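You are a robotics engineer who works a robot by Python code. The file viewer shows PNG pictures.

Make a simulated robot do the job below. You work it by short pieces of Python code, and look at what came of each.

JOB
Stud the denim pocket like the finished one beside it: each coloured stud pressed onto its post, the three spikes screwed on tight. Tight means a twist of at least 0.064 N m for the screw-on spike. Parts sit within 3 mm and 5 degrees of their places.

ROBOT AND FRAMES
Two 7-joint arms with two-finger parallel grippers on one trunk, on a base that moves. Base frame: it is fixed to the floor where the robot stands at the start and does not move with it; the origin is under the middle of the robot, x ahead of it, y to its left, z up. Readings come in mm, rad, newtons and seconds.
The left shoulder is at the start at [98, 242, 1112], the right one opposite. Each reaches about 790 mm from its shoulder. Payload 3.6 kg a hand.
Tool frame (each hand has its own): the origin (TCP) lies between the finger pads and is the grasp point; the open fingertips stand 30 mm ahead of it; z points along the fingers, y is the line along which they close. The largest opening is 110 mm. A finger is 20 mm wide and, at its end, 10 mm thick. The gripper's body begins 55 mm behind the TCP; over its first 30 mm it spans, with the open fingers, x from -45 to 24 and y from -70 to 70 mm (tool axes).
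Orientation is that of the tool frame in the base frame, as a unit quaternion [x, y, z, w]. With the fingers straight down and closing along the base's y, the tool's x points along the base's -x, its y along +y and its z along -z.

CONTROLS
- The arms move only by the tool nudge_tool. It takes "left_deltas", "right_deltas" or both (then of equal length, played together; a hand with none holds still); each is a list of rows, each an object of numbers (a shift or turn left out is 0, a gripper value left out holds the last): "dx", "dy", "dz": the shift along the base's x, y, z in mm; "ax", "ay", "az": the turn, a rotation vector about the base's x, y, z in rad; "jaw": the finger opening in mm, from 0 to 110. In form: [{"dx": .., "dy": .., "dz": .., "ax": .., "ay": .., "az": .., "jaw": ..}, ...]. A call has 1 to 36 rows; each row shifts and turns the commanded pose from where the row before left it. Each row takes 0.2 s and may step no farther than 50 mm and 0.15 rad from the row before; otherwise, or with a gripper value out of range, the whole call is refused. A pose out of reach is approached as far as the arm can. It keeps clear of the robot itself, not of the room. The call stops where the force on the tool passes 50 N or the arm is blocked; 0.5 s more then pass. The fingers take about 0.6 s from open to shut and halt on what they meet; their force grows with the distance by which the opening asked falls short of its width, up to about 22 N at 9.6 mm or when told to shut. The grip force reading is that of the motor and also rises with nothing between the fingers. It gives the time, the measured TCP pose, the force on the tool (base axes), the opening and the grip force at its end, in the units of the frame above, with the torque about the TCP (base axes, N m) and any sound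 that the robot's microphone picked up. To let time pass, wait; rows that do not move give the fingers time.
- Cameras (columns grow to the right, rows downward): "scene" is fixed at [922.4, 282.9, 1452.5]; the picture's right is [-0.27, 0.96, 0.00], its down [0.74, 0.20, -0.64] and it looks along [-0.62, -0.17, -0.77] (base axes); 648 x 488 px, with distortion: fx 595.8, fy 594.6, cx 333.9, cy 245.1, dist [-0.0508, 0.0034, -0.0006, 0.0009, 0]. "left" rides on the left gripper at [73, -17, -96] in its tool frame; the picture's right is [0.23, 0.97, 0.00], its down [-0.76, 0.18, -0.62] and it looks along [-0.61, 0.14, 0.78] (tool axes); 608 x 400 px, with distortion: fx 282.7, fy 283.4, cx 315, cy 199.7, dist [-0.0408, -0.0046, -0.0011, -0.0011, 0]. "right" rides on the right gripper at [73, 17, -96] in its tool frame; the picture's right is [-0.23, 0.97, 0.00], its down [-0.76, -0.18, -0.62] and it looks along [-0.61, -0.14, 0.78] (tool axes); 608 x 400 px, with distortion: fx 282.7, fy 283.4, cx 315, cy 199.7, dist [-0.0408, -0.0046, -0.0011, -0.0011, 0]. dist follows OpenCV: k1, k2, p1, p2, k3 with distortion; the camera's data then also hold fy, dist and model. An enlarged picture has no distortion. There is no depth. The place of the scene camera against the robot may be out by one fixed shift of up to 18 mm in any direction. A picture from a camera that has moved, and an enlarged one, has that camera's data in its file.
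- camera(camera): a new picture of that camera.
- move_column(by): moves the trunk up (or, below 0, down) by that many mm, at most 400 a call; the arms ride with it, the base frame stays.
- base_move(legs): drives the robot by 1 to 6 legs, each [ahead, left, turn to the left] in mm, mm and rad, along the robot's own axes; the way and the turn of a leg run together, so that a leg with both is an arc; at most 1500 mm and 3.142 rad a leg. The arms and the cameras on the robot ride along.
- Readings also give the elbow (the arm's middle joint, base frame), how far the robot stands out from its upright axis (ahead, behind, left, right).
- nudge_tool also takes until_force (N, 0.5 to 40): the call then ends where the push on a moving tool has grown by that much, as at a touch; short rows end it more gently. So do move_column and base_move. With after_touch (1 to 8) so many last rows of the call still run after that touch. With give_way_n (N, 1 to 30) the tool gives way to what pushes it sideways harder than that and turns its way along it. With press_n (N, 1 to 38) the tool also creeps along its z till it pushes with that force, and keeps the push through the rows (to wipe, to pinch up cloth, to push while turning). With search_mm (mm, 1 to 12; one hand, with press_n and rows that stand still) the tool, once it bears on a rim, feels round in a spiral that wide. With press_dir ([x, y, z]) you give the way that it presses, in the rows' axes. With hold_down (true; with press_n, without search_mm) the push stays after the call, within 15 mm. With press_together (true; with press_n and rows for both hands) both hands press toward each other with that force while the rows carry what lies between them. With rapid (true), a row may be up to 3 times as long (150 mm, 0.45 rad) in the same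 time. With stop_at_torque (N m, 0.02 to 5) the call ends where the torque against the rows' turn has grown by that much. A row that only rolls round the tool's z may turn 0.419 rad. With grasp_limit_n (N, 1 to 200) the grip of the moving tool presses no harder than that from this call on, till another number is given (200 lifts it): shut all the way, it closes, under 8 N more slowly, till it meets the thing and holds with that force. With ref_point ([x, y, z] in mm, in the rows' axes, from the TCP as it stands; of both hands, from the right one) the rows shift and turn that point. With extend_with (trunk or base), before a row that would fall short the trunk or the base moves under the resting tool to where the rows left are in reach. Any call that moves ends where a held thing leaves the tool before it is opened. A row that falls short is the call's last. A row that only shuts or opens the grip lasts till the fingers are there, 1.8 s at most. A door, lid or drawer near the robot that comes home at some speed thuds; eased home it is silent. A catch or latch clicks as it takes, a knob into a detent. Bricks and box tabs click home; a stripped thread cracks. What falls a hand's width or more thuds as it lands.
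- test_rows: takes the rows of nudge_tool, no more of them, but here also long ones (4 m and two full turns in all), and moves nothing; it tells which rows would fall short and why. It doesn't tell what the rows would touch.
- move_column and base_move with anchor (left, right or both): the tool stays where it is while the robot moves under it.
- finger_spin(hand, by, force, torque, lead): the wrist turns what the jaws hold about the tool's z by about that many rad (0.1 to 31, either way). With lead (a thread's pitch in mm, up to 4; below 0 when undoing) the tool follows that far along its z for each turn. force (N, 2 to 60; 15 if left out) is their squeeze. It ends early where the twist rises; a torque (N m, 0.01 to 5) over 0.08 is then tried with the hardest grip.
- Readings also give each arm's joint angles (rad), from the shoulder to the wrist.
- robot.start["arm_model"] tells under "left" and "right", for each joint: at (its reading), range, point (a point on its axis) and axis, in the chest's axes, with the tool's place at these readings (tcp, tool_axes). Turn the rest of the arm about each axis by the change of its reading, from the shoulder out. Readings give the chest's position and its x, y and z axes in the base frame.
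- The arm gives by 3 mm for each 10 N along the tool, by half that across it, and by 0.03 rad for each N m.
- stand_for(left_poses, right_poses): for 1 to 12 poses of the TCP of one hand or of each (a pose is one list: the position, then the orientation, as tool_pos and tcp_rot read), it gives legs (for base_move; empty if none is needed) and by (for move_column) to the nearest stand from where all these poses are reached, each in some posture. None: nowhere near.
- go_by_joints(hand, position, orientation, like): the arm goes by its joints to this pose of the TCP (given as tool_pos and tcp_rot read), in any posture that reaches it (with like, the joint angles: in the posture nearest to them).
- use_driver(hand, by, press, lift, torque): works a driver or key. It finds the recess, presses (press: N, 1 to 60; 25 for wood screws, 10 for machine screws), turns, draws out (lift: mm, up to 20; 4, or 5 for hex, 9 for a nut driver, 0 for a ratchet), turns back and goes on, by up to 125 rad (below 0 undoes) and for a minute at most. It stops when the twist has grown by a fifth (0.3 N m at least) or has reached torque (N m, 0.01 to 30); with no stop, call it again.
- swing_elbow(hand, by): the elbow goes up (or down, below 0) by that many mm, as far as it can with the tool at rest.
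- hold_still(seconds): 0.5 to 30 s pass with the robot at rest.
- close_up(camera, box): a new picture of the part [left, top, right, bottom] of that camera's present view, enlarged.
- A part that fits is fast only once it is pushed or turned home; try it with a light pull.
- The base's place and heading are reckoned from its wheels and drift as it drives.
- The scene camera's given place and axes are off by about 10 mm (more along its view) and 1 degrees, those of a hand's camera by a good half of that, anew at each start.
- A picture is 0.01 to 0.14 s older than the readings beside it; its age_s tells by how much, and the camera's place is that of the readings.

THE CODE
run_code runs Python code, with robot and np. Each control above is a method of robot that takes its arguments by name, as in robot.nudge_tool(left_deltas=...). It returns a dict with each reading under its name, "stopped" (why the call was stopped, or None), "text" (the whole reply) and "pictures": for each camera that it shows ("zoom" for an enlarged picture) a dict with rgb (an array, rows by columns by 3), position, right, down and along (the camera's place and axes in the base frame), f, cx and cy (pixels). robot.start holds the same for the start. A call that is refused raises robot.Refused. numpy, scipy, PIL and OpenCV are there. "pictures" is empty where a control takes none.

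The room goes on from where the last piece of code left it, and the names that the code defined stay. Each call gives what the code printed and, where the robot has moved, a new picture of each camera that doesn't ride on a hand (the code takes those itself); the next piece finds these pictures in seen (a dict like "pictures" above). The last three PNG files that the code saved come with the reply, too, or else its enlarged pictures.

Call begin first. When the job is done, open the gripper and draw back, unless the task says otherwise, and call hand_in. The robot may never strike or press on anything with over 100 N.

Request:
begin()

```text
The code runs in /workdir/runs/start0.
time_s: 0.0
left_tool_pos: [367.8, 337.0, 1050.7]
left_tcp_rot: [0.0, 1.0, 0.0, 0.0]
left_wrist_force: [-0.5, -0.2, 0.2]
left_torque: [-0.01, 0.02, 0.01]
left_finger_gap: 110.1
left_finger_force: 0.0
left_joint angles: [1.976, 1.349, -1.279, 2.241, 2.861, -2.456, 1.908]
left_elbow: [192.7, 540.2, 1137.0]
right_tool_pos: [411.7, 10.4, 987.9]
right_tcp_rot: [0.0, 1.0, 0.0, 0.0]
right_wrist_force: [-0.4, 0.5, -0.2]
right_torque: [0.0, -0.01, 0.01]
right_finger_gap: 109.9
right_finger_force: 0.1
right_joint angles: [2.096, 0.209, -1.669, 1.854, -1.834, 1.754, -2.068]
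right_elbow: [396.4, -280.5, 1206.8]
trunk travel left (down, up): [-229.0, 534.0]
robot x, y, heading: [0.8, -1.6, -0.0]
stands out: [477.0, 270.0, 608.0, 332.0]
chest position: [78.9, 0.3, 1115.2]
chest axes: [[0.9757, 0.0, -0.219], [0.0, 1.0, -0.0002], [0.219, 0.0002, 0.9757]]
at 0 s; pictures: scene
```

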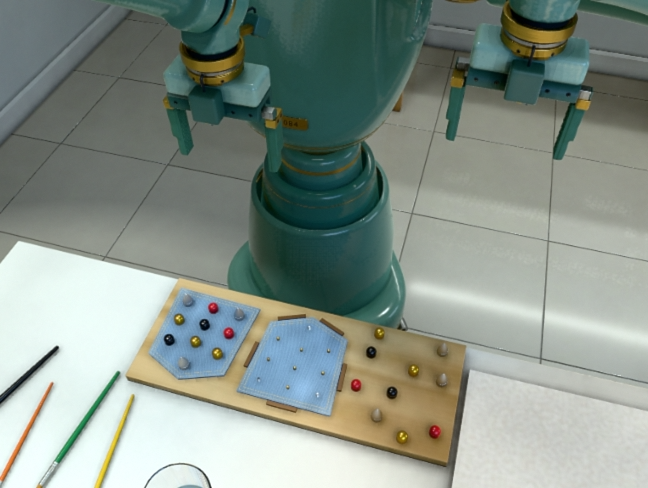

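```python
from PIL import Image
import cv2
def save(p,name):
    Image.fromarray(p['rgb']).save(name)
print(robot.start.keys())
print(robot.start['arm_model'])
z=robot.close_up(camera='scene',box=[120,265,480,480]);print(z['text']);save(z['pictures']['zoom'],'a.png')
for c in ['left','right']:
    r=robot.camera(camera=c);save(r['pictures'][c],c+'.png');print({k:v for k,v in r['pictures'][c].items() if k!='rgb'})
```

```text
dict_keys(['stopped', 'text', 'time_s', 'left_tool_pos', 'left_tcp_rot', 'left_wrist_force', 'left_torque', 'left_finger_gap', 'left_finger_force', 'left_joint angles', 'left_elbow', 'right_tool_pos', 'right_tcp_rot', 'right_wrist_force', 'right_torque', 'right_finger_gap', 'right_finger_force', 'right_joint angles', 'right_elbow', 'trunk travel left (down, up)', 'robot x, y, heading', 'stands out', 'chest position', 'chest axes', 'pictures', 'arm_model'])
{'left': {'at': [1.97484, 1.34879, -1.2795, 2.24083, 2.8599, -2.4562, 1.90817], 'range': [[-1.15192, 2.96706], [-0.40143, 2.56563], [-2.56563, 2.56563], [0.03491, 2.51327], [-2.86234, 2.86234], [-2.86234, 2.86234], [-3.00197, 3.00197]], 'point': [[19.3, 173.5, 0.2], [19.3, 241.5, 0.2], [38.3, 332.8, 8.3], [104.2, 539.7, 45.7], [164.6, 487.1, 99.8], [254.5, 336.1, 186.2], [266.6, 336.1, 132.6]], 'axis': [[0.0, -1.0, -0.0002], [-0.3937, -0.0002, 0.9192], [-0.2023, -0.9755, -0.0868], [0.6346, -0.063, -0.7702], [-0.459, 0.771, -0.4413], [-0.9071, 0.2856, 0.3092], [-0.2189, -0.0003, 0.9757]], 'slides': [False, False, False, False, False, False, False], 'tcp': [296.1, 336.2, 0.9], 'tool_axes': [[-0.9757, -0.0012, -0.2189], [-0.0012, 1.0, 0.0], [0.2189, 0.0003, -0.9757]]}, 'right': {'at': [2.09684, 0.20892, -1.66888, 1.85441, -1.83347, 1.75475, -2.06822], 'range': [[-1.15192, 2.96706], [-0.40143, 2.56563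], [-2.56563, 2.56563], [0.03491, 2.51327], [-2.86234, 2.86234], [-2.86234, 2.86234], [-3.00197, 3.00197]], 'point': [[19.3, -173.9, 0.1], [19.3, -241.9, 0.1], [98.5, -261.3, 46.1], [289.9, -278.2, 154.0], [313.7, -184.6, 157.0], [310.2, 9.8, 133.7], [322.2, 9.8, 80.0]], 'axis': [[0.0, -1.0, -0.0002], [0.5025, 0.0002, -0.8646], [0.8458, -0.2074, 0.4916], [-0.4825, 0.0957, 0.8706], [-0.0181, 0.9927, -0.1191], [-0.6328, 0.4137, -0.6545], [0.2192, 0.0007, -0.9757]], 'slides': [False, False, False, False, False, False, False], 'tcp': [351.8, 9.9, -51.7], 'tool_axes': [[-0.9757, 0.0003, -0.2192], [0.0001, 1.0, 0.0008], [0.2192, 0.0007, -0.9757]]}}
1.77 times; it has an f, cx and cy of its own
{'position': array([ 297.4,  321.1, 1147.2]), 'right': array([-2.285e-01,  9.736e-01,  3.000e-04]), 'down': array([0.7612, 0.1784, 0.6235]), 'along': array([ 0.6069,  0.1427, -0.7819]), 'f': 282.7, 'cx': 315.0, 'cy': 199.7, 'fy': 283.4, 'dist': array([-0.0408, -0.0046, -0.0011, -0.0011,  0.    ]), 'model': 'radial', 'age_s': 0.023}
{'position': array([ 338. ,   26.5, 1082.6]), 'right': array([ 2.259e-01,  9.742e-01, -3.000e-04]), 'down': array([ 0.7619, -0.1764,  0.6231]), 'along': array([ 0.607, -0.141, -0.782]), 'f': 282.7, 'cx': 315.0, 'cy': 199.7, 'fy': 283.4, 'dist': array([-0.0408, -0.0046, -0.0011, -0.0011,  0.    ]), 'model': 'radial', 'age_s': 0.039}
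at 0 s; pictures: a.png, left.png, right.png
```

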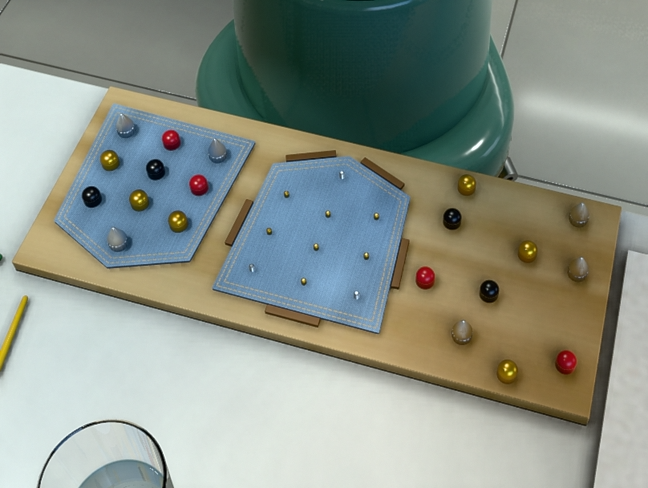

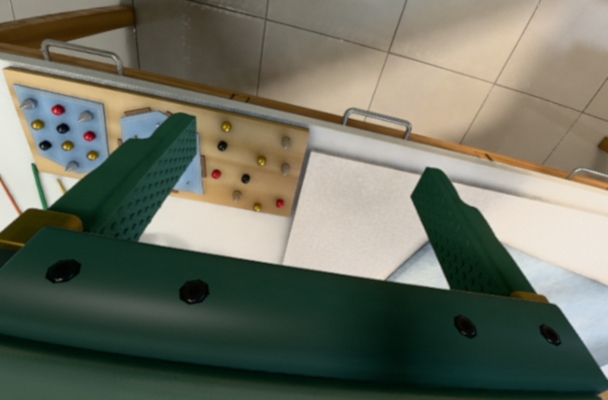

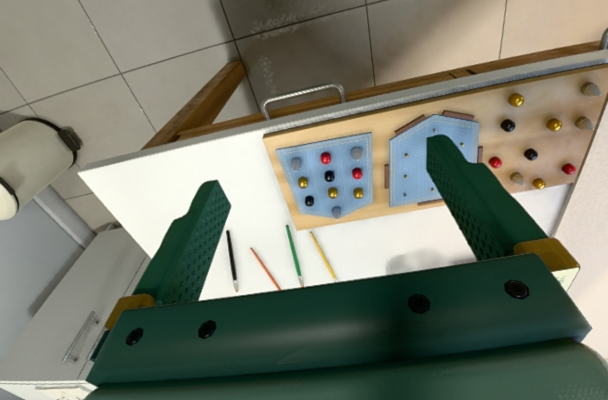

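```python
Z={}
for n,b in [('a',[140,280,276,382]),('b',[225,310,365,420]),('c',[335,320,500,450])]:
    z=robot.close_up(camera='scene',box=b);print(z['text']);save(z['pictures']['zoom'],n+'.png');Z[n]=z['pictures']['zoom']
    print({k:v for k,v in Z[n].items() if k!='rgb'},Z[n]['rgb'].shape)
```

```text
4.70 times; it has an f, cx and cy of its own
{'position': array([ 922.4,  282.9, 1452.5]), 'right': array([-0.2664,  0.9639,  0.    ]), 'down': array([ 0.7399,  0.2045, -0.6409]), 'along': array([-0.6177, -0.1708, -0.7676]), 'f': 2802.0, 'cx': 920.6, 'cy': -164.3, 'age_s': 0.024} (488, 648, 3)
4.38 times; it has an f, cx and cy of its own
{'position': array([ 922.4,  282.9, 1452.5]), 'right': array([-0.2664,  0.9639,  0.    ]), 'down': array([ 0.7399,  0.2045, -0.6409]), 'along': array([-0.6177, -0.1708, -0.7676]), 'f': 2606.9, 'cx': 495.7, 'cy': -284.7, 'age_s': 0.024} (488, 648, 3)
3.68 times; it has an f, cx and cy of its own
{'position': array([ 922.4,  282.9, 1452.5]), 'right': array([-0.2664,  0.9639,  0.    ]), 'down': array([ 0.7399,  0.2045, -0.6409]), 'along': array([-0.6177, -0.1708, -0.7676]), 'f': 2195.4, 'cx': 13.2, 'cy': -276.9, 'age_s': 0.024} (488, 648, 3)
at 0 s; pictures: a.png, b.png, c.png
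```

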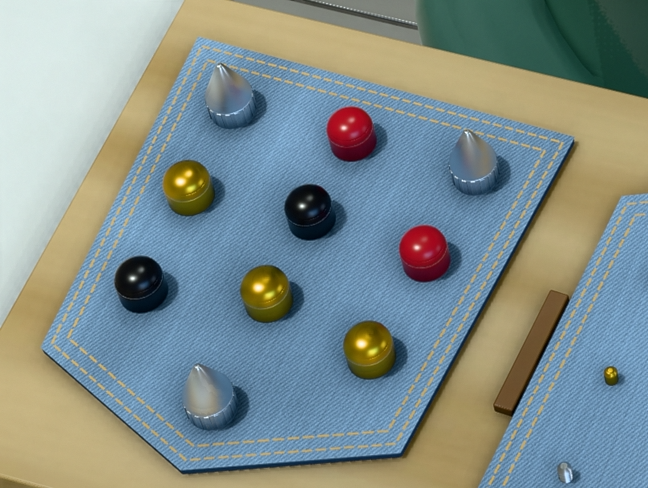

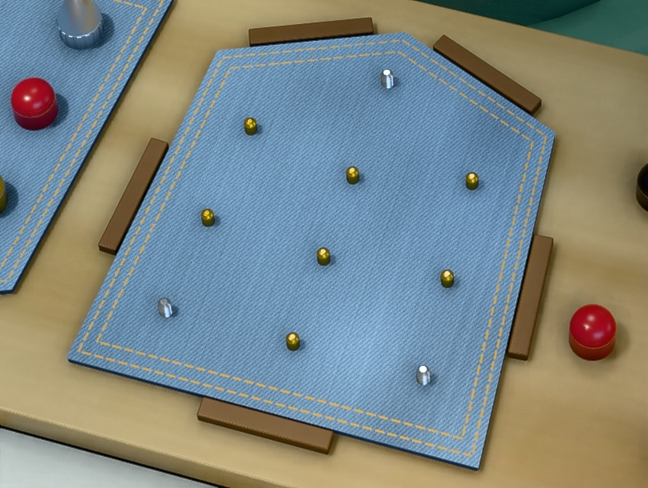

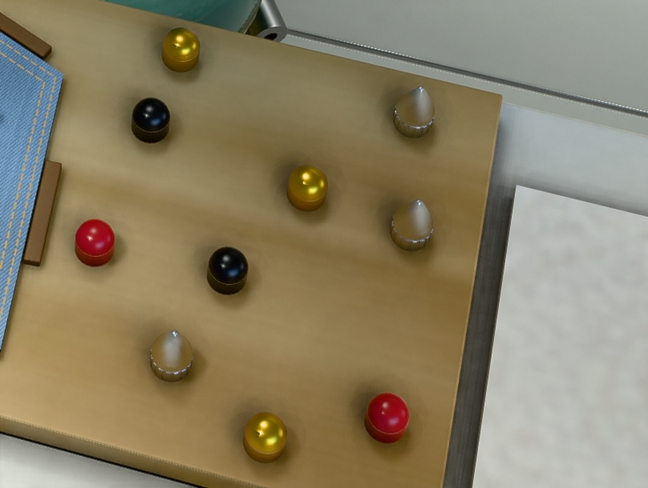

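```python
from scipy.spatial.transform import Rotation as Rot
from scipy.optimize import least_squares
np.set_printoptions(precision=2,suppress=True,linewidth=150)
def ray(p,u,v):
    fy=p.get('fy',p['f'])
    if 'dist' in p:
        K=np.array([[p['f'],0,p['cx']],[0,fy,p['cy']],[0,0,1]])
        x,y=cv2.undistortPoints(np.array([[[u,v]]],float),K,np.array(p['dist'],float))[0,0]
    else: x,y=(u-p['cx'])/p['f'],(v-p['cy'])/fy
    d=np.array(p['along'])+x*np.array(p['right'])+y*np.array(p['down'])
    return np.array(p['position'],float),d/np.linalg.norm(d)
def onz(p,u,v,z):
    o,d=ray(p,u,v);return o+d*(z-o[2])/d[2]
def tri(rs):
    A=np.zeros((3,3));b=np.zeros(3)
    for o,d in rs:
        M=np.eye(3)-np.outer(d,d);A+=M;b+=M@o
    X=np.linalg.solve(A,b)
    return X,[np.linalg.norm(np.cross(X-o,d)) for o,d in rs]
def proj(p,X):
    X=np.array(X,float)-p['position'];x=X@p['right']/(X@p['along']);y=X@p['down']/(X@p['along'])
    if 'dist' in p:
        k1,k2,p1,p2,k3=p['dist'];r2=x*x+y*y;s=1+k1*r2+k2*r2*r2
        x,y=x*s+2*p1*x*y+p2*(r2+2*x*x),y*s+p1*(r2+2*y*y)+2*p2*x*y
    return np.array([p['cx']+p['f']*x,p['cy']+p.get('fy',p['f'])*y])
L=robot.camera(camera='left')['pictures']['left'];R=robot.camera(camera='right')['pictures']['right'];S=robot.start['pictures']['scene']
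for n,s,l,r in [('red far',(435,432),(280,203),(568,169)),('red near',(356,385),(216,174),(495,162)),('gold',(379,333),(226,127),(516,100)),('model black',(205,324),(62,128),(329,176))]:
    print(n,tri([ray(S,*s),ray(L,*l),ray(R,*r)]),tri([ray(L,*l),ray(R,*r)]))
```

```text
red far (array([617.23, 328.25, 759.73]), [np.float64(3.776429049131083), np.float64(5.232337067832464), np.float64(1.9570491858636923)]) (array([624.05, 333.45, 752.14]), [np.float64(1.3943046078800858), np.float64(1.3943046078801062)])
red near (array([581.56, 219.41, 759.85]), [np.float64(1.9189390956148897), np.float64(2.333817255920875), np.float64(0.9415966973872294)]) (array([583.74, 220.83, 757.01]), [np.float64(0.9447235406505515), np.float64(0.9447235406502671)])
gold (array([497.37, 231.3 , 758.14]), [np.float64(2.7226432086605734), np.float64(2.5268147592926433), np.float64(0.6606713588690589)]) (array([498.62, 233.26, 755.64]), [np.float64(0.5554570851128954), np.float64(0.5554570851130548)])
model black (array([548.87,  -3.77, 764.59]), [np.float64(2.1464236686442932), np.float64(2.6642771965672134), np.float64(0.7074848546576242)]) (array([545.55,  -2.74, 769.48]), [np.float64(0.48791899662798427), np.float64(0.48791899662799076)])
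at 0 s; pictures: none, as the robot has not moved
```

```python
posts_px={'Sa':(387,77),'g1':(250,124),'g2':(352,173),'k1':(472,179),'r1':(208,216),'k2':(323,254),'g3':(447,277),'Sb':(166,306),'r2':(293,340),'Sc':(424,373)}
loose_px={'G1':(181,49),'K1':(151,119),'G2':(307,187),'R1':(95,241),'K2':(227,269),'G3':(265,436),'R2':(387,417),'S1':(414,117),'S2':(412,230),'S3':(171,361)}
P0={k:onz(Z['b'],*v,757) for k,v in posts_px.items()}
L0={k:onz(Z['c'],*v,759) for k,v in loose_px.items()}
for k,v in {**P0,**L0}.items():print(k,v)
print('dia',np.linalg.norm(onz(Z['c'],365,417,759)-onz(Z['c'],410,417,759)))
print('glass',onz(S,178,480,850),onz(S,178,480,800))
dn=[0,1,0,0]
print(robot.stand_for(left_poses=[list(v[:2])+[765]+dn for v in list(P0.values())[::3]+list(L0.values())[::2]])['text'])
print(robot.stand_for(right_poses=[list(v[:2])+[765]+dn for v in list(P0.values())[::3]+list(L0.values())[::2]])['text'])
print(robot.test_rows(left_deltas=[dict(dx=200,dy=-200,dz=-100),dict(dz=-185),dict(dx=50,dy=-70),dict(dy=260),dict(dx=-130)])['text'])
```

```text
Sa [513.2  134.61 757.  ]
g1 [540.56  98.96 757.  ]
g2 [548.54 134.31 757.  ]
k1 [540.83 169.94 757.  ]
r1 [573.99  97.14 757.  ]
k2 [576.86 134.23 757.  ]
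g3 [574.3  171.75 757.  ]
Sb [605.17  95.19 757.  ]
r2 [605.54 134.36 757.  ]
Sc [605.29 173.84 757.  ]
G1 [497.79 229.23 759.  ]
K1 [529.   225.25 759.  ]
G2 [540.71 283.98 759.  ]
R1 [580.42 217.5  759.  ]
K2 [578.51 263.39 759.  ]
G3 [632.42 287.28 759.  ]
R2 [615.6  324.33 759.  ]
S1 [503.14 315.8  759.  ]
S2 [547.27 321.92 759.  ]
S3 [615.68 252.29 759.  ]
dia 14.6525593550769
glass [774.76  80.18 850.  ] [762.5   63.35 800.  ]
legs: []
by: -100.0
legs: [[150.0, 300.0, 0.0]]
by: 0.0
every row is in reach
at 0 s; pictures: scene
```

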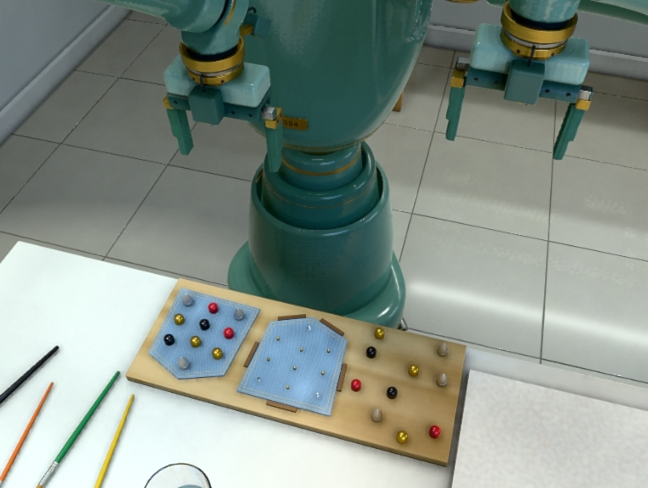

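```python
ST={}
def upd(r):
    ST.update({k:v for k,v in r.items() if k!='pictures'});return r
def pose(h='left'):
    return np.array(ST[h+'_tool_pos'],float),Rot.from_quat(ST[h+'_tcp_rot'])
R0=Rot.from_quat([0,1,0,0])
def yawR(a):return Rot.from_rotvec([0,0,a])*R0
def brief(r,h='left'):
    p,q=pose(h)
    print('t',r['time_s'],'pos',p,'rot(deg)',np.degrees((q*R0.inv()).as_rotvec()),'F',r[h+'_wrist_force'],'T',r[h+'_torque'],'gap',r[h+'_finger_gap'],'gf',r[h+'_finger_force'],'stopped',r['stopped'],{k:v for k,v in r.items() if 'sound' in k or 'heard' in k})
def nud(rows,h='left',show=True,**kw):
    r=upd(robot.nudge_tool(**{h+'_deltas':rows},**kw))
    if show:brief(r,h)
    return r
def goto(p=None,R=None,jaw=None,h='left',step=30,astep=0.12,show=True,**kw):
    p0,q0=pose(h)
    d=np.zeros(3) if p is None else np.array(p,float)-p0
    w=np.zeros(3) if R is None else (R*q0.inv()).as_rotvec()
    n=int(max(1,np.ceil(np.linalg.norm(d)/step),np.ceil(np.linalg.norm(w)/astep)))
    row=dict(zip(['dx','dy','dz','ax','ay','az'],[float(x) for x in np.r_[d,w]/n]))
    if jaw is not None:row['jaw']=float(jaw)
    return nud([dict(row) for i in range(n)],h=h,show=show,**kw)
r=upd(robot.move_column(by=-80));print(r['text'])
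r=goto([560,135,900],R0,jaw=110);print(r['text'])
p=robot.camera(camera='left')['pictures']['left'];save(p,'a.png');print({k:v for k,v in p.items() if k!='rgb'})
```

```text
time_s: 1.6
left_tool_pos: [368.6, 338.0, 971.8]
left_tcp_rot: [0.0, 1.0, 0.0, 0.0]
left_wrist_force: [0.6, -0.1, 0.0]
left_torque: [0.02, -0.01, 0.01]
left_finger_gap: 110.1
left_finger_force: 0.0
left_joint angles: [2.553, 1.433, -1.744, 2.347, 2.857, -2.344, 1.84]
left_elbow: [191.1, 548.8, 1070.7]
right_tool_pos: [411.4, 10.8, 909.4]
right_tcp_rot: [0.0, 1.0, 0.0, 0.0]
right_wrist_force: [0.0, 0.0, -0.4]
right_torque: [-0.01, -0.06, 0.02]
right_finger_gap: 109.9
right_finger_force: 0.1
right_joint angles: [2.257, 0.201, -1.696, 1.963, -1.756, 1.669, -1.936]
right_elbow: [426.2, -278.2, 1140.7]
trunk travel left (down, up): [-149.0, 614.0]
robot x, y, heading: [0.8, -1.6, -0.0]
stands out: [493.0, 270.0, 613.0, 335.0]
chest position: [111.6, -0.1, 1038.8]
chest axes: [[0.9504, 0.0, -0.311], [0.0, 1.0, -0.0001], [0.311, 0.0001, 0.9504]]
t 4.5 pos [561.1 132.5 898.3] rot(deg) [0.   0.11 0.  ] F [-0.2, 0.6, -0.1] T [-0.02, 0.0, 0.0] gap 110.1 gf 0.0 stopped None {}
time_s: 4.5
left_tool_pos: [561.1, 132.5, 898.3]
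left_tcp_rot: [0.0, 1.0, 0.0, -0.001]
left_wrist_force: [-0.2, 0.6, -0.1]
left_torque: [-0.02, 0.0, 0.0]
left_finger_gap: 110.1
left_finger_force: 0.0
left_joint angles: [2.124, 0.538, -1.724, 1.663, 2.358, -1.847, 1.691]
left_elbow: [403.9, 379.2, 1097.4]
right_tool_pos: [412.8, 10.1, 908.6]
right_tcp_rot: [0.0, 1.0, 0.0, -0.001]
right_wrist_force: [-0.3, 0.9, -0.2]
right_torque: [-0.02, -0.02, 0.0]
right_finger_gap: 109.9
right_finger_force: 0.2
right_joint angles: [2.25, 0.201, -1.702, 1.96, -1.758, 1.663, -1.937]
right_elbow: [422.2, -276.8, 1142.4]
left joints allow a turn about the tool's z of: [5.411, -1.92]
trunk travel left (down, up): [-149.0, 614.0]
robot x, y, heading: [0.8, -1.6, -0.0]
stands out: [616.0, 270.0, 444.0, 335.0]
chest position: [111.4, 0.3, 1040.0]
chest axes: [[0.951, -0.0001, -0.3093], [0.0, 1.0, -0.0001], [0.3093, 0.0001, 0.951]]
{'position': array([488.1, 115.1, 994.3]), 'right': array([-0.23,  0.97,  0.  ]), 'down': array([0.76, 0.18, 0.62]), 'along': array([ 0.6 ,  0.14, -0.78]), 'f': 282.7, 'cx': 315.0, 'cy': 199.7, 'fy': 283.4, 'dist': array([-0.04, -0.  , -0.  , -0.  ,  0.  ]), 'model': 'radial', 'age_s': 0.046}
at 5 s; pictures: scene, a.png
```

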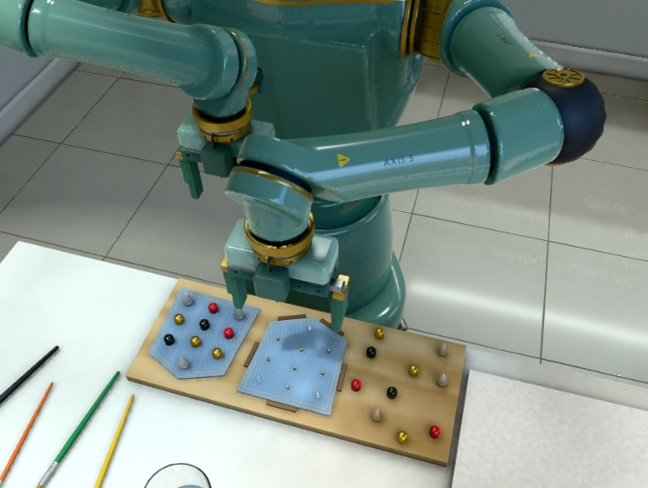

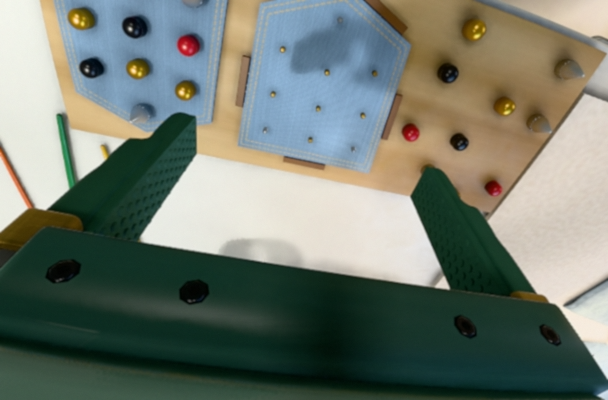

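```python
r=goto([400,-170,950],h='right')
r=goto([560,135,830],R0)
V=[]
def shot(cam='left',box=None,name=None):
    if box is None:p=robot.camera(camera=cam)['pictures'][cam]
    else:p=robot.close_up(camera=cam,box=[float(b) for b in box])['pictures']['zoom']
    p=dict(p);p['pose']=pose('left' if cam=='scene' else cam)
    if name:save(p,name)
    return p
p=shot(name='a.png')
z=shot(box=[200,20,440,200],name='b.png');print({k:v for k,v in z.items() if k!='rgb'},z['rgb'].shape)
np.set_printoptions(precision=4,suppress=True,linewidth=150)
pp,q=pose();print(q.inv().apply(p['position']-pp),q.inv().apply([p['right'],p['down'],p['along']]))
```

```text
t 6.4 pos [ 399.4 -170.2  951. ] rot(deg) [0.11 0.11 0.  ] F [-0.1, -0.1, 0.6] T [-0.03, 0.01, 0.03] gap 109.9 gf 0.0 stopped None {}
t 7.4 pos [558.1 135.6 830.3] rot(deg) [0.11 0.11 0.  ] F [0.0, -0.1, 0.1] T [-0.02, -0.01, 0.06] gap 110.1 gf 0.1 stopped None {}
{'position': array([485.2, 119.6, 927.1]), 'right': array([-0.23,  0.97,  0.  ]), 'down': array([0.76, 0.18, 0.62]), 'along': array([ 0.61,  0.14, -0.78]), 'f': 608.2, 'cx': 292.0, 'cy': 395.9, 'age_s': 0.049, 'pose': (array([558.1, 135.6, 830.3]), Rotation.from_matrix(array([[-1.,  0., -0.],
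                            [-0.,  1.,  0.],
                            [ 0.,  0., -1.]])))} (397, 608, 3)
[ 73.0935 -15.8065 -96.6858] [[ 0.2297  0.9732  0.    ]
 [-0.761   0.1795 -0.6235]
 [-0.6069  0.1432  0.7819]]
at 7 s; pictures: scene, a.png, b.png
```

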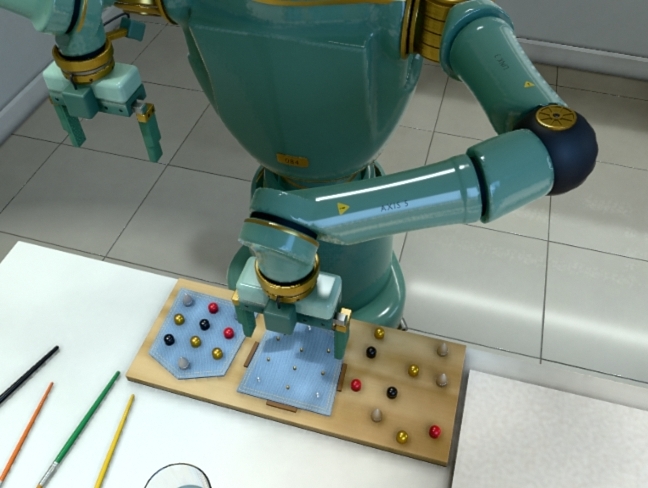

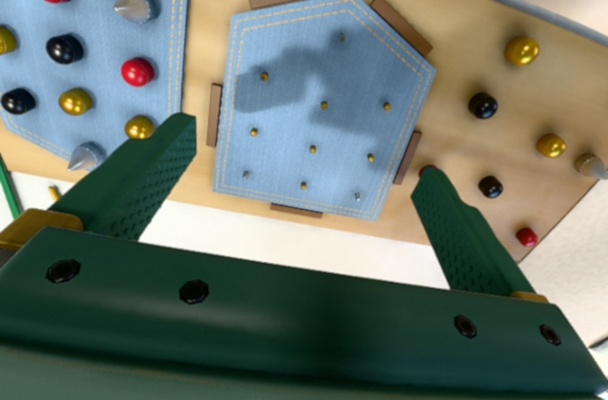

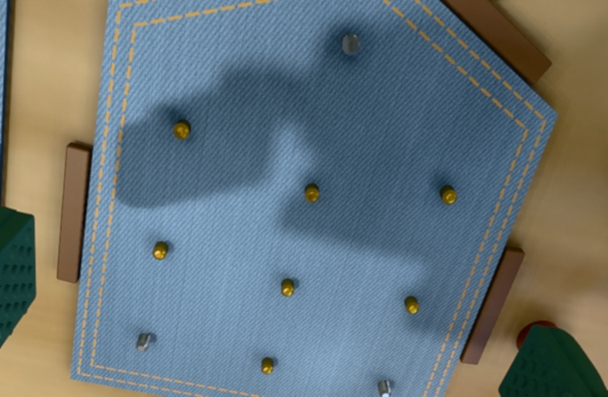

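```python
from scipy import ndimage as ndi
gold=['g1','g2','k1','r1','k2','g3','r2']
def blobs(p):
    a=p['rgb'].astype(float);s=(a[...,0]+a[...,1])/2-a[...,2]
    m=ndi.binary_fill_holes(ndi.binary_closing(s>-3,iterations=1))
    m=ndi.binary_opening(m,iterations=2)
    l,n=ndi.label(m);out=[]
    for i in range(1,n+1):
        yy,xx=np.nonzero(l==i)
        if 40<len(yy)<1500 and xx.min()>0 and yy.min()>0 and xx.max()<m.shape[1]-1 and yy.max()<m.shape[0]-1:out.append((xx.mean(),yy.mean(),len(yy)))
    return np.array(out)
def view(P=P0):
    f=shot()
    uv=np.array([proj(f,P[k]) for k in gold]);lo=uv.min(0)-25;hi=uv.max(0)+25
    lo=np.maximum(lo,0);hi=np.minimum(hi,[608,400])
    z=shot(box=[*lo,*hi]);z['full']=f
    return z
def det(z,P=P0,tol=40):
    B=blobs(z);uv=np.array([proj(z,P[k]) for k in gold])
    if len(B)==0:return {}
    best=None
    for b in B:
        for u in uv:
            s=b[:2]-u
            if np.linalg.norm(s)>tol:continue
            D=np.linalg.norm(uv[:,None]+s-B[None,:,:2],axis=2);c=np.minimum(D.min(1),15).sum()
            if best is None or c<best[0]:best=(c,D)
    if best is None:return {}
    D=best[1]
    return {k:B[D[i].argmin(),:2] for i,k in enumerate(gold) if D[i].min()<15}
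V=[]
for pos,yaw in [([560,135,830],0),([575,135,812],0),([600,135,860],0),([560,110,830],0),([570,135,825],0.7),([570,135,825],1.4),([570,135,870],1.4),([570,135,825],-0.7),([570,135,825],-1.4),([570,135,870],-1.4),([590,150,830],0)]:
    goto(pos,yawR(yaw),show=False);r=upd(robot.hold_still(seconds=0.5));brief(r)
    z=view();z['det']=det(z);V.append(z);print(len(z['det']),z['f'])
def mont(ims,name,cols=3,sc=1):
    h=max(i.shape[0] for i in ims);w=max(i.shape[1] for i in ims);rows=-(-len(ims)//cols)
    M=np.zeros((rows*h,cols*w,3),np.uint8)
    for j,i in enumerate(ims):M[j//cols*h:j//cols*h+i.shape[0],j%cols*w:j%cols*w+i.shape[1]]=i
    if sc!=1:M=cv2.resize(M,None,fx=sc,fy=sc,interpolation=cv2.INTER_AREA if sc<1 else cv2.INTER_CUBIC)
    Image.fromarray(M).save(name)
ims=[]
for z in V:
    a=z['rgb'].copy()
    for k,u in z['det'].items():cv2.circle(a,tuple(int(round(x)) for x in u),2,(255,0,0),-1);cv2.putText(a,k,(int(u[0])+12,int(u[1])),0,0.6,(255,255,255),2)
    ims.append(a)
mont(ims,'a.png',4,0.7)
```

```text
t 8.5 pos [560.  136.  830.5] rot(deg) [0.     0.1146 0.    ] F [0.2, 0.6, 0.1] T [0.0, -0.02, -0.01] gap 110.1 gf 0.1 stopped None {}
5 732.6
t 9.6 pos [574.6 134.9 810.7] rot(deg) [ 0.2292 -0.3438  0.1146] F [0.3, 0.0, -0.2] T [0.03, 0.01, -0.02] gap 110.1 gf 0.0 stopped None {}
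5 648.7
t 10.8 pos [600.3 135.2 862.8] rot(deg) [-0.3438  0.      0.    ] F [0.1, -0.3, -0.1] T [0.0, 0.01, -0.04] gap 110.1 gf 0.1 stopped None {}
5 778.6
t 12.1 pos [560.8 109.  830.9] rot(deg) [0.1146 0.2292 0.1146] F [-0.9, 0.5, -0.6] T [-0.04, 0.02, -0.01] gap 110.1 gf 0.1 stopped None {}
5 747.2
t 14.2 pos [569.7 135.  823.3] rot(deg) [ 0.2338 -0.3508 39.9856] F [0.1, 0.5, -0.8] T [-0.01, 0.0, 0.0] gap 110.1 gf 0.2 stopped None {}
7 617.8
t 16.3 pos [569.6 134.7 824.6] rot(deg) [-0.2489 -0.1245 80.0218] F [0.4, -0.3, 0.8] T [0.02, 0.0, -0.01] gap 110.1 gf 0.0 stopped None {}
7 665.9
t 17.6 pos [570.2 133.6 869.7] rot(deg) [ 0.      0.3739 80.5061] F [0.5, 0.5, 0.0] T [0.01, 0.01, -0.01] gap 110.1 gf 0.0 stopped None {}
7 731.3
t 22.0 pos [569.7 138.1 824.1] rot(deg) [ -0.351    0.351  -40.1325] F [-0.1, 0.3, 0.4] T [-0.01, 0.01, 0.03] gap 110.1 gf 0.0 stopped None {}
4 668.1
t 24.1 pos [569.3 134.2 825.4] rot(deg) [  0.1245  -0.1245 -80.1833] F [-0.3, 0.8, -0.2] T [0.0, 0.0, 0.0] gap 110.1 gf 0.1 stopped None {}
4 628.7
t 25.4 pos [571.9 136.  870.4] rot(deg) [  0.1245  -0.1245 -80.1833] F [0.6, 0.4, -0.3] T [-0.01, -0.02, 0.01] gap 110.1 gf 0.0 stopped None {}
6 692.6
t 28.7 pos [589.  149.1 829.4] rot(deg) [-0.2292 -0.2292  0.    ] F [0.0, -0.1, -0.1] T [0.07, -0.04, -0.02] gap 110.1 gf 0.1 stopped None {}
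5 639.0
at 29 s; pictures: scene, a.png
```

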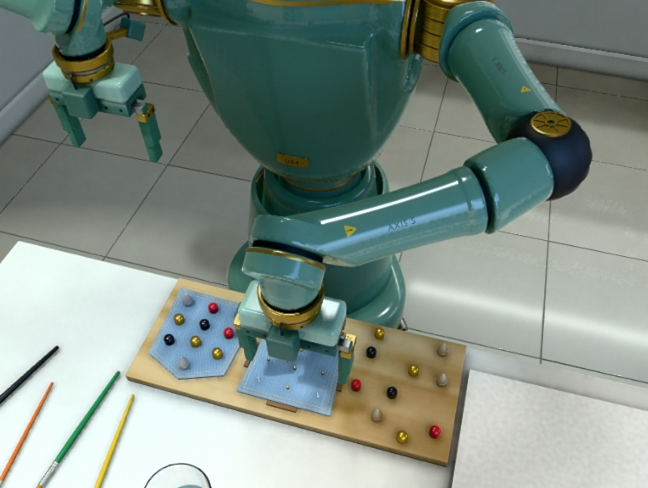

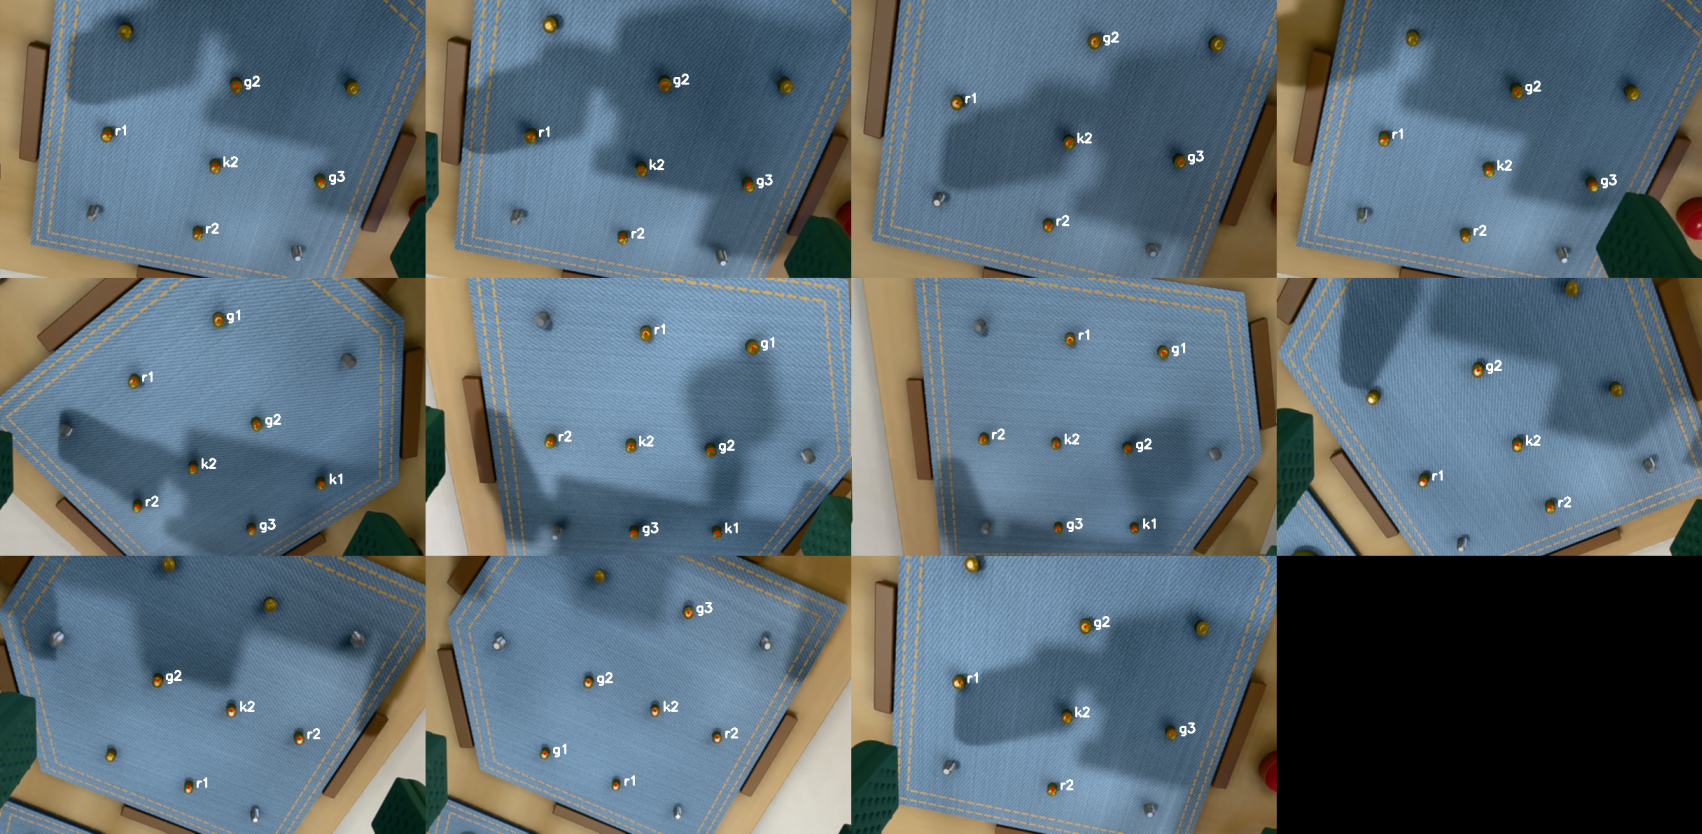

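```python
CN=np.array([73,-17,-96.]);AX=np.array([[0.2285,0.9735,0],[-0.7612,0.1787,-0.6234],[-0.6069,0.1425,0.7819]])
u_,_,v_=np.linalg.svd(AX);AX=u_@v_
def toolpose(z):
    A=np.array([z['right'],z['down'],z['along']]);Rm=Rot.from_matrix(A.T@AX)
    a=np.array(z['position'])-Rm.apply(CN);b=z['pose'][0]
    return (a+b)/2,Rm,a-b
for z in V:
    t,Rm,d=toolpose(z);print(d,np.degrees((Rm*z['pose'][1].inv()).as_rotvec()),np.array(z['position'])-z['full']['position'])
CAL=np.zeros(6)
def cam(z,cal=None,dp=np.zeros(6),tp=None):
    cal=CAL if cal is None else cal
    t,Rm=toolpose(z)[:2] if tp is None else tp
    t=t+dp[:3];Rm=Rot.from_rotvec(dp[3:])*Rm
    A=(Rm*Rot.from_rotvec(cal[3:])).apply(AX)
    c={k:z[k] for k in ['f','cx','cy','fy','dist'] if k in z}
    c.update(position=t+Rm.apply(CN+cal[:3]),right=A[0],down=A[1],along=A[2]);return c
def BA(V,P):
    n=len(V)
    def res(x):
        cal=x[:6];X=dict(zip(gold,x[6:27].reshape(7,3)));o=[cal[:3]/5,cal[3:]/0.01]
        for i,z in enumerate(V):
            dp=x[27+6*i:33+6*i];c=cam(z,cal,dp);o+=[dp[:3]/0.7,dp[3:]/0.002]
            for k,u in z['det'].items():o.append((proj(c,X[k])-u)/0.7)
        zs=x[6:27].reshape(7,3)[:,2];o.append((zs-zs.mean())/0.1)
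        return np.concatenate(o)
    x0=np.r_[CAL,np.ravel([P[k] for k in gold]),np.zeros(6*n)]
    s=least_squares(res,x0,loss='soft_l1',x_scale='jac');sd=np.sqrt(np.diag(np.linalg.inv(s.jac.T@s.jac)))
    return s,sd
s,sd=BA(V,P0);CAL=s.x[:6];P1=dict(zip(gold,s.x[6:27].reshape(7,3)))
for i,z in enumerate(V):
    c=cam(z,CAL,s.x[27+6*i:33+6*i]);B=blobs(z);z['det']={}
    for k in gold:
        D=np.linalg.norm(B[:,:2]-proj(c,P1[k]),axis=1)
        if D.min()<12:z['det'][k]=B[D.argmin(),:2]
s,sd=BA(V,P1);CAL=s.x[:6];P1=dict(zip(gold,s.x[6:27].reshape(7,3)))
print(CAL,sd[:9]);print(P1);print(s.x[27:].reshape(-1,6));print([len(z['det']) for z in V],np.sqrt((s.fun**2).mean()))
```

```text
[-0.1449  0.1708 -0.1488] [0.0078 0.0829 0.0455] [0. 0. 0.]
[ 0.9835  1.0161 -0.1372] [ 0.0414  0.0456 -0.0643] [0. 0. 0.]
[-0.0969  1.7566 -1.1853] [-0.0593  0.0534  0.0255] [0. 0. 0.]
[-0.0749  1.2001  0.1029] [ 0.0229 -0.1204 -0.1389] [0. 0. 0.]
[0.8118 1.1226 1.0288] [-0.0632 -0.0662 -0.0797] [0. 0. 0.]
[-0.832   1.1882 -0.9929] [-0.1115  0.0177 -0.075 ] [0. 0. 0.]
[-0.7925  1.8016  0.6785] [ 0.0358 -0.0162 -0.1134] [0. 0. 0.]
[-0.2393  0.1208  0.425 ] [ 0.129  -0.1651  0.0897] [0. 0. 0.]
[ 0.323   0.7248 -0.0976] [-0.0704 -0.1001 -0.0931] [0. 0. 0.]
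[-0.637   0.381   0.4848] [-0.0964 -0.0052 -0.094 ] [0. 0. 0.]
[-0.2775  1.0834 -1.7847] [ 0.064   0.0224 -0.2655] [0. 0. 0.]
[-4.7048  1.4031  0.1066  0.0036  0.0151 -0.0062] [0.9421 0.9743 4.9786 0.0029 0.0029 0.0109 0.6391 0.6016 5.3013]
{'g1': array([535.6525, 103.084 , 762.1896]), 'g2': array([543.6185, 139.3911, 762.1858]), 'k1': array([535.4397, 175.6204, 762.2032]), 'r1': array([569.8963, 101.178 , 762.1838]), 'k2': array([572.8541, 139.4608, 762.1719]), 'g3': array([569.7184, 177.7652, 762.1971]), 'r2': array([602.0755, 139.5463, 762.1846])}
[[-0.015  -0.1969 -0.0144  0.     -0.0001 -0.0006]
 [ 0.0178 -0.4343  0.7082 -0.0001 -0.0001 -0.0004]
 [-0.0594 -0.6415  0.392  -0.0002  0.0001 -0.0004]
 [-0.8731  0.2499 -0.0273  0.      0.0006  0.0005]
 [-0.5283 -0.0629 -0.3471 -0.0001  0.0002  0.0005]
 [ 0.5012  0.2982 -0.3238 -0.0002 -0.0004  0.0003]
 [-0.2251  0.3195  0.1445  0.0001  0.0001  0.0003]
 [ 0.3619 -0.4695 -0.1638 -0.0002 -0.0001  0.0002]
 [ 0.5263 -0.0691  0.1936 -0.0002 -0.0002 -0.0004]
 [-0.0808  0.41   -0.3615  0.0003  0.0001 -0.0001]
 [ 0.1743  0.4852 -0.0409  0.0002 -0.0002  0.0005]]
[7, 7, 6, 7, 7, 7, 7, 7, 7, 7, 7] 0.2840224910814291
at 29 s; pictures: none, as the robot has not moved
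```

```python
np.set_printoptions(precision=2,suppress=True,linewidth=150)
goto([586,120,815],R0,jaw=14);nud([{}]*3)
f14=shot(name='a.png');z14=shot(box=[250,90,370,190],name='b.png')
nud([{'jaw':0}]);z0=shot(box=[250,90,370,190],name='c.png')
```

```text
t 29.6 pos [584.6 118.3 815.3] rot(deg) [ 0.11  0.23 -0.11] F [-0.1, -0.5, 0.5] T [0.01, 0.03, -0.02] gap 14.4 gf 0.1 stopped None {}
t 30.3 pos [584.7 118.4 815.4] rot(deg) [ 0.11  0.23 -0.11] F [0.6, -0.1, 0.3] T [0.0, 0.02, 0.01] gap 14.4 gf 0.1 stopped None {}
t 30.9 pos [585.6 118.8 815.7] rot(deg) [ 0.11  0.23 -0.11] F [0.2, 0.4, -0.2] T [0.0, -0.01, -0.03] gap 0.0 gf 15.5 stopped None {}
at 31 s; pictures: scene, a.png, b.png, c.png
```

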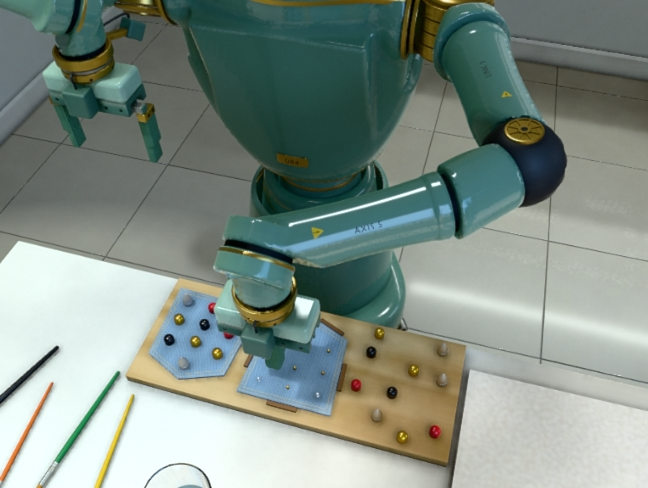

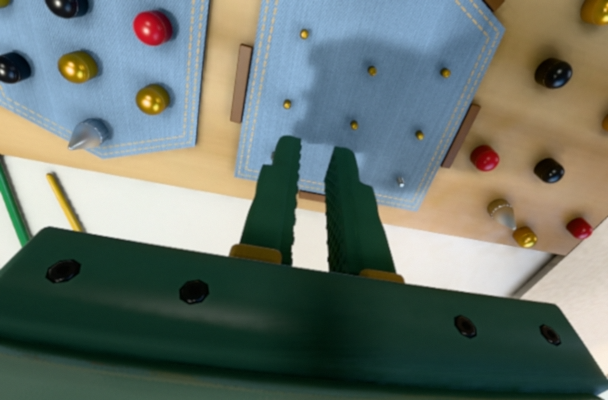

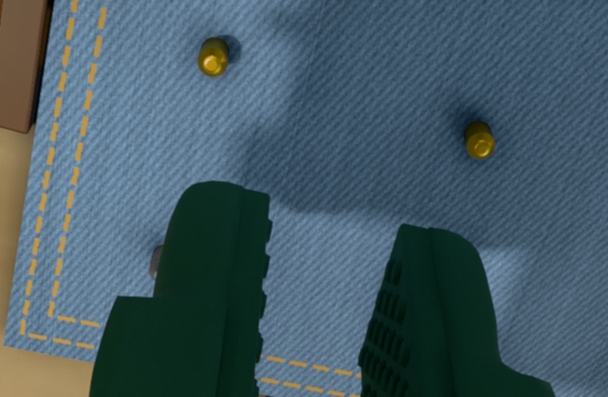

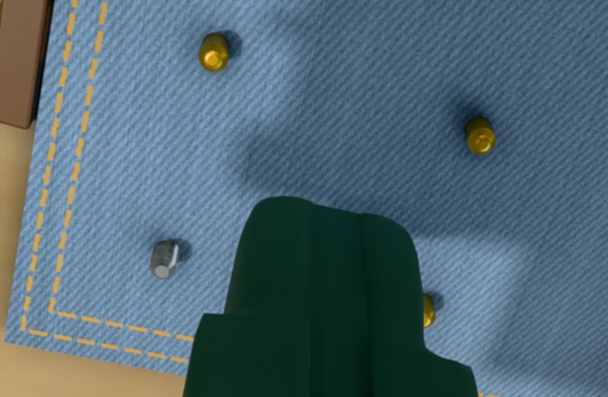

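```python
goto([586,120,800])
r=nud([{'dz':-1}]*25,until_force=2)
print(r['text'])
for i in range(2):
    r=upd(robot.hold_still(seconds=0.6));brief(r)
zt=shot(box=[220,60,400,200],name='a.png');print(toolpose(zt)[0])
shot('scene',[225,310,365,420],'b.png');
```

```text
t 31.6 pos [586.  120.  799.2] rot(deg) [ 0.11  0.23 -0.11] F [-0.1, -0.6, -0.4] T [0.0, 0.0, 0.02] gap 0.0 gf 15.3 stopped None {}
t 35.1 pos [585.4 120.6 787.3] rot(deg) [ 0.11  0.23 -0.11] F [-0.1, -0.7, 0.4] T [-0.02, -0.01, 0.01] gap 0.0 gf 15.4 stopped stopped in row 15 (left hand): the force on the tool changed by as much as was asked; the commanded pose now lies on the row's line, as far along as the tool got {}
time_s: 35.1
left_tool_pos: [585.4, 120.6, 787.3]
left_tcp_rot: [0.001, 1.0, 0.001, -0.002]
left_wrist_force: [-0.1, -0.7, 0.4]
left_torque: [-0.02, -0.01, 0.01]
left_finger_gap: 0.0
left_finger_force: 15.4
left_joint angles: [1.881, 0.461, -1.74, 1.524, 2.084, -1.682, 1.571]
left_elbow: [421.1, 356.2, 1029.9]
right_tool_pos: [399.5, -170.0, 950.9]
right_tcp_rot: [0.0, 1.0, 0.0, -0.001]
right_wrist_force: [-0.3, -0.2, 0.5]
right_torque: [-0.03, -0.01, -0.02]
right_finger_gap: 109.9
right_finger_force: 0.1
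right_joint angles: [2.429, 0.826, -1.752, 2.304, -1.716, 1.812, -2.279]
right_elbow: [331.2, -450.6, 1150.4]
left joints allow a turn about the tool's z of: [5.061, -1.92]
trunk travel left (down, up): [-152.0, 611.0]
robot x, y, heading: [0.8, -1.6, -0.0]
stands out: [641.0, 270.0, 424.0, 518.0]
chest position: [111.8, 0.6, 1038.8]
chest axes: [[0.9507, 0.0, -0.3101], [0.0, 1.0, 0.0], [0.3101, 0.0, 0.9507]]
stopped in row 15 (left hand): the force on the tool changed by as much as was asked; the commanded pose now lies on the row's line, as far along as the tool got
t 35.7 pos [585.6 120.7 787.4] rot(deg) [ 0.11  0.23 -0.11] F [0.1, 0.0, -0.4] T [-0.02, 0.02, -0.04] gap 0.0 gf 15.6 stopped None {}
t 36.3 pos [585.6 120.7 787.4] rot(deg) [ 0.11  0.23 -0.11] F [-0.3, 0.7, -0.2] T [0.03, 0.01, -0.01] gap 0.0 gf 14.9 stopped None {}
[585.73 121.37 786.71]
at 36 s; pictures: scene, a.png, b.png
```

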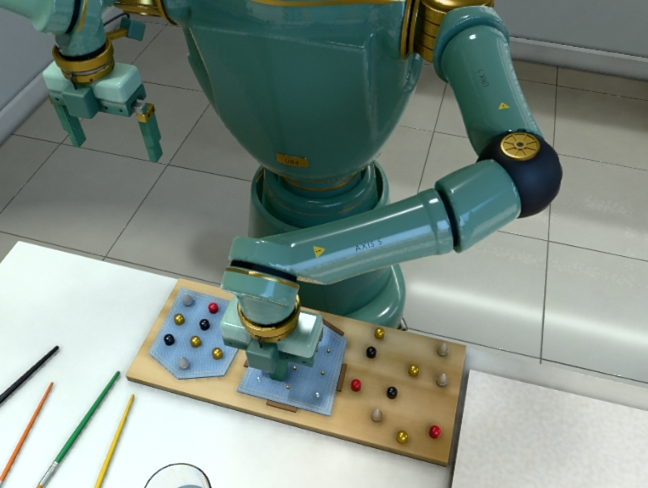

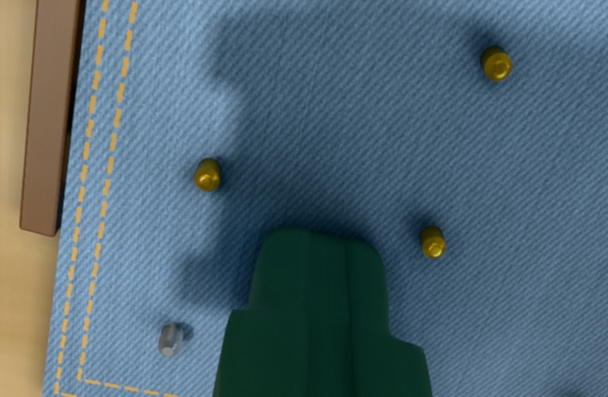

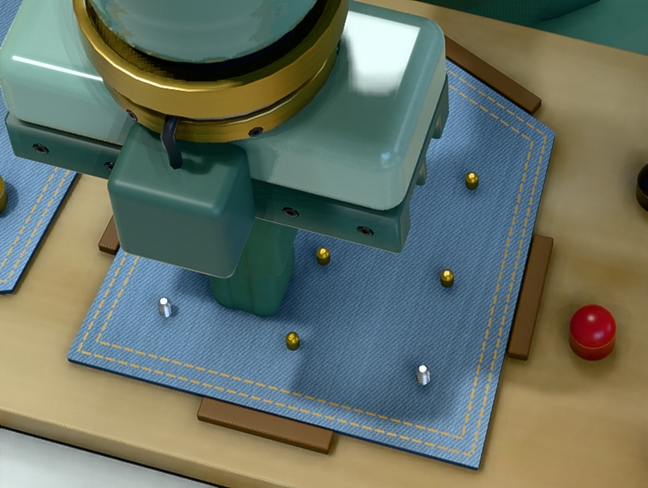

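```python
for i in range(3):
    nud([{'dz':-0.6},{},{},{}]);z=shot();print(toolpose(z)[0])
nud([{'dz':10},{'dz':15}])
goto([625,215,812]);goto([625,215,795])
r=nud([{'dz':-1}]*20,until_force=2)
for i in range(3):
    nud([{'dz':-0.6},{},{},{}]);z=shot();print(toolpose(z)[0])
shot(name='a.png')
nud([{'dz':10},{'dz':25}])
```

```text
t 37.1 pos [585.8 120.6 787.1] rot(deg) [ 0.11  0.11 -0.11] F [2.0, -0.2, 1.6] T [0.02, 0.0, 0.0] gap 0.0 gf 15.1 stopped None {}
[585.96 121.3  786.43]
t 38.0 pos [585.6 120.5 787. ] rot(deg) [ 0.11  0.11 -0.11] F [1.6, 1.3, 4.2] T [0.02, -0.05, -0.04] gap 0.0 gf 15.7 stopped None {}
[586.44 121.32 786.79]
t 38.9 pos [585.6 120.5 787. ] rot(deg) [ 0.11  0.11 -0.11] F [1.1, 1.7, 4.3] T [0.0, -0.06, 0.03] gap 0.0 gf 15.2 stopped None {}
[586.38 121.3  786.78]
t 39.8 pos [586.9 121.5 811.7] rot(deg) [ 0.11  0.23 -0.11] F [0.8, 0.5, -0.6] T [0.0, 0.02, 0.0] gap 0.0 gf 15.5 stopped None {}
t 41.0 pos [627.7 216.1 811.3] rot(deg) [ 0.    0.23 -0.11] F [0.6, -0.4, 0.1] T [0.02, 0.01, 0.02] gap 0.0 gf 16.1 stopped None {}
t 41.7 pos [623.2 214.1 792.6] rot(deg) [ 0.11  0.23 -0.11] F [0.2, 0.3, 0.3] T [-0.01, -0.01, 0.07] gap 0.0 gf 15.7 stopped None {}
t 44.6 pos [621.2 214.3 783.9] rot(deg) [ 0.11  0.23 -0.11] F [0.2, 0.3, -0.9] T [-0.01, -0.02, 0.03] gap 0.0 gf 15.2 stopped stopped in row 12 (left hand): the force on the tool changed by as much as was asked; the commanded pose now lies on the row's line, as far along as the tool got {}
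t 45.4 pos [621.1 214.2 783.6] rot(deg) [ 0.11  0.11 -0.11] F [1.1, 0.8, 1.6] T [0.01, -0.04, 0.04] gap 0.0 gf 15.4 stopped None {}
[621.33 214.42 783.87]
t 46.3 pos [621.  214.2 783.6] rot(deg) [ 0.11  0.11 -0.11] F [1.9, 0.2, 1.0] T [-0.01, -0.03, 0.04] gap 0.0 gf 15.7 stopped None {}
[621.28 214.42 783.88]
t 47.2 pos [621.1 214.2 783.6] rot(deg) [ 0.11  0.23 -0.11] F [-1.6, 0.9, 4.7] T [0.04, -0.02, -0.01] gap 0.0 gf 15.4 stopped None {}
[621.34 214.42 783.88]
t 48.1 pos [622.  213.  815.6] rot(deg) [ 0.11  0.23 -0.11] F [0.5, 0.3, -0.4] T [0.0, 0.01, 0.0] gap 0.0 gf 15.0 stopped None {}
at 48 s; pictures: scene, a.png
```

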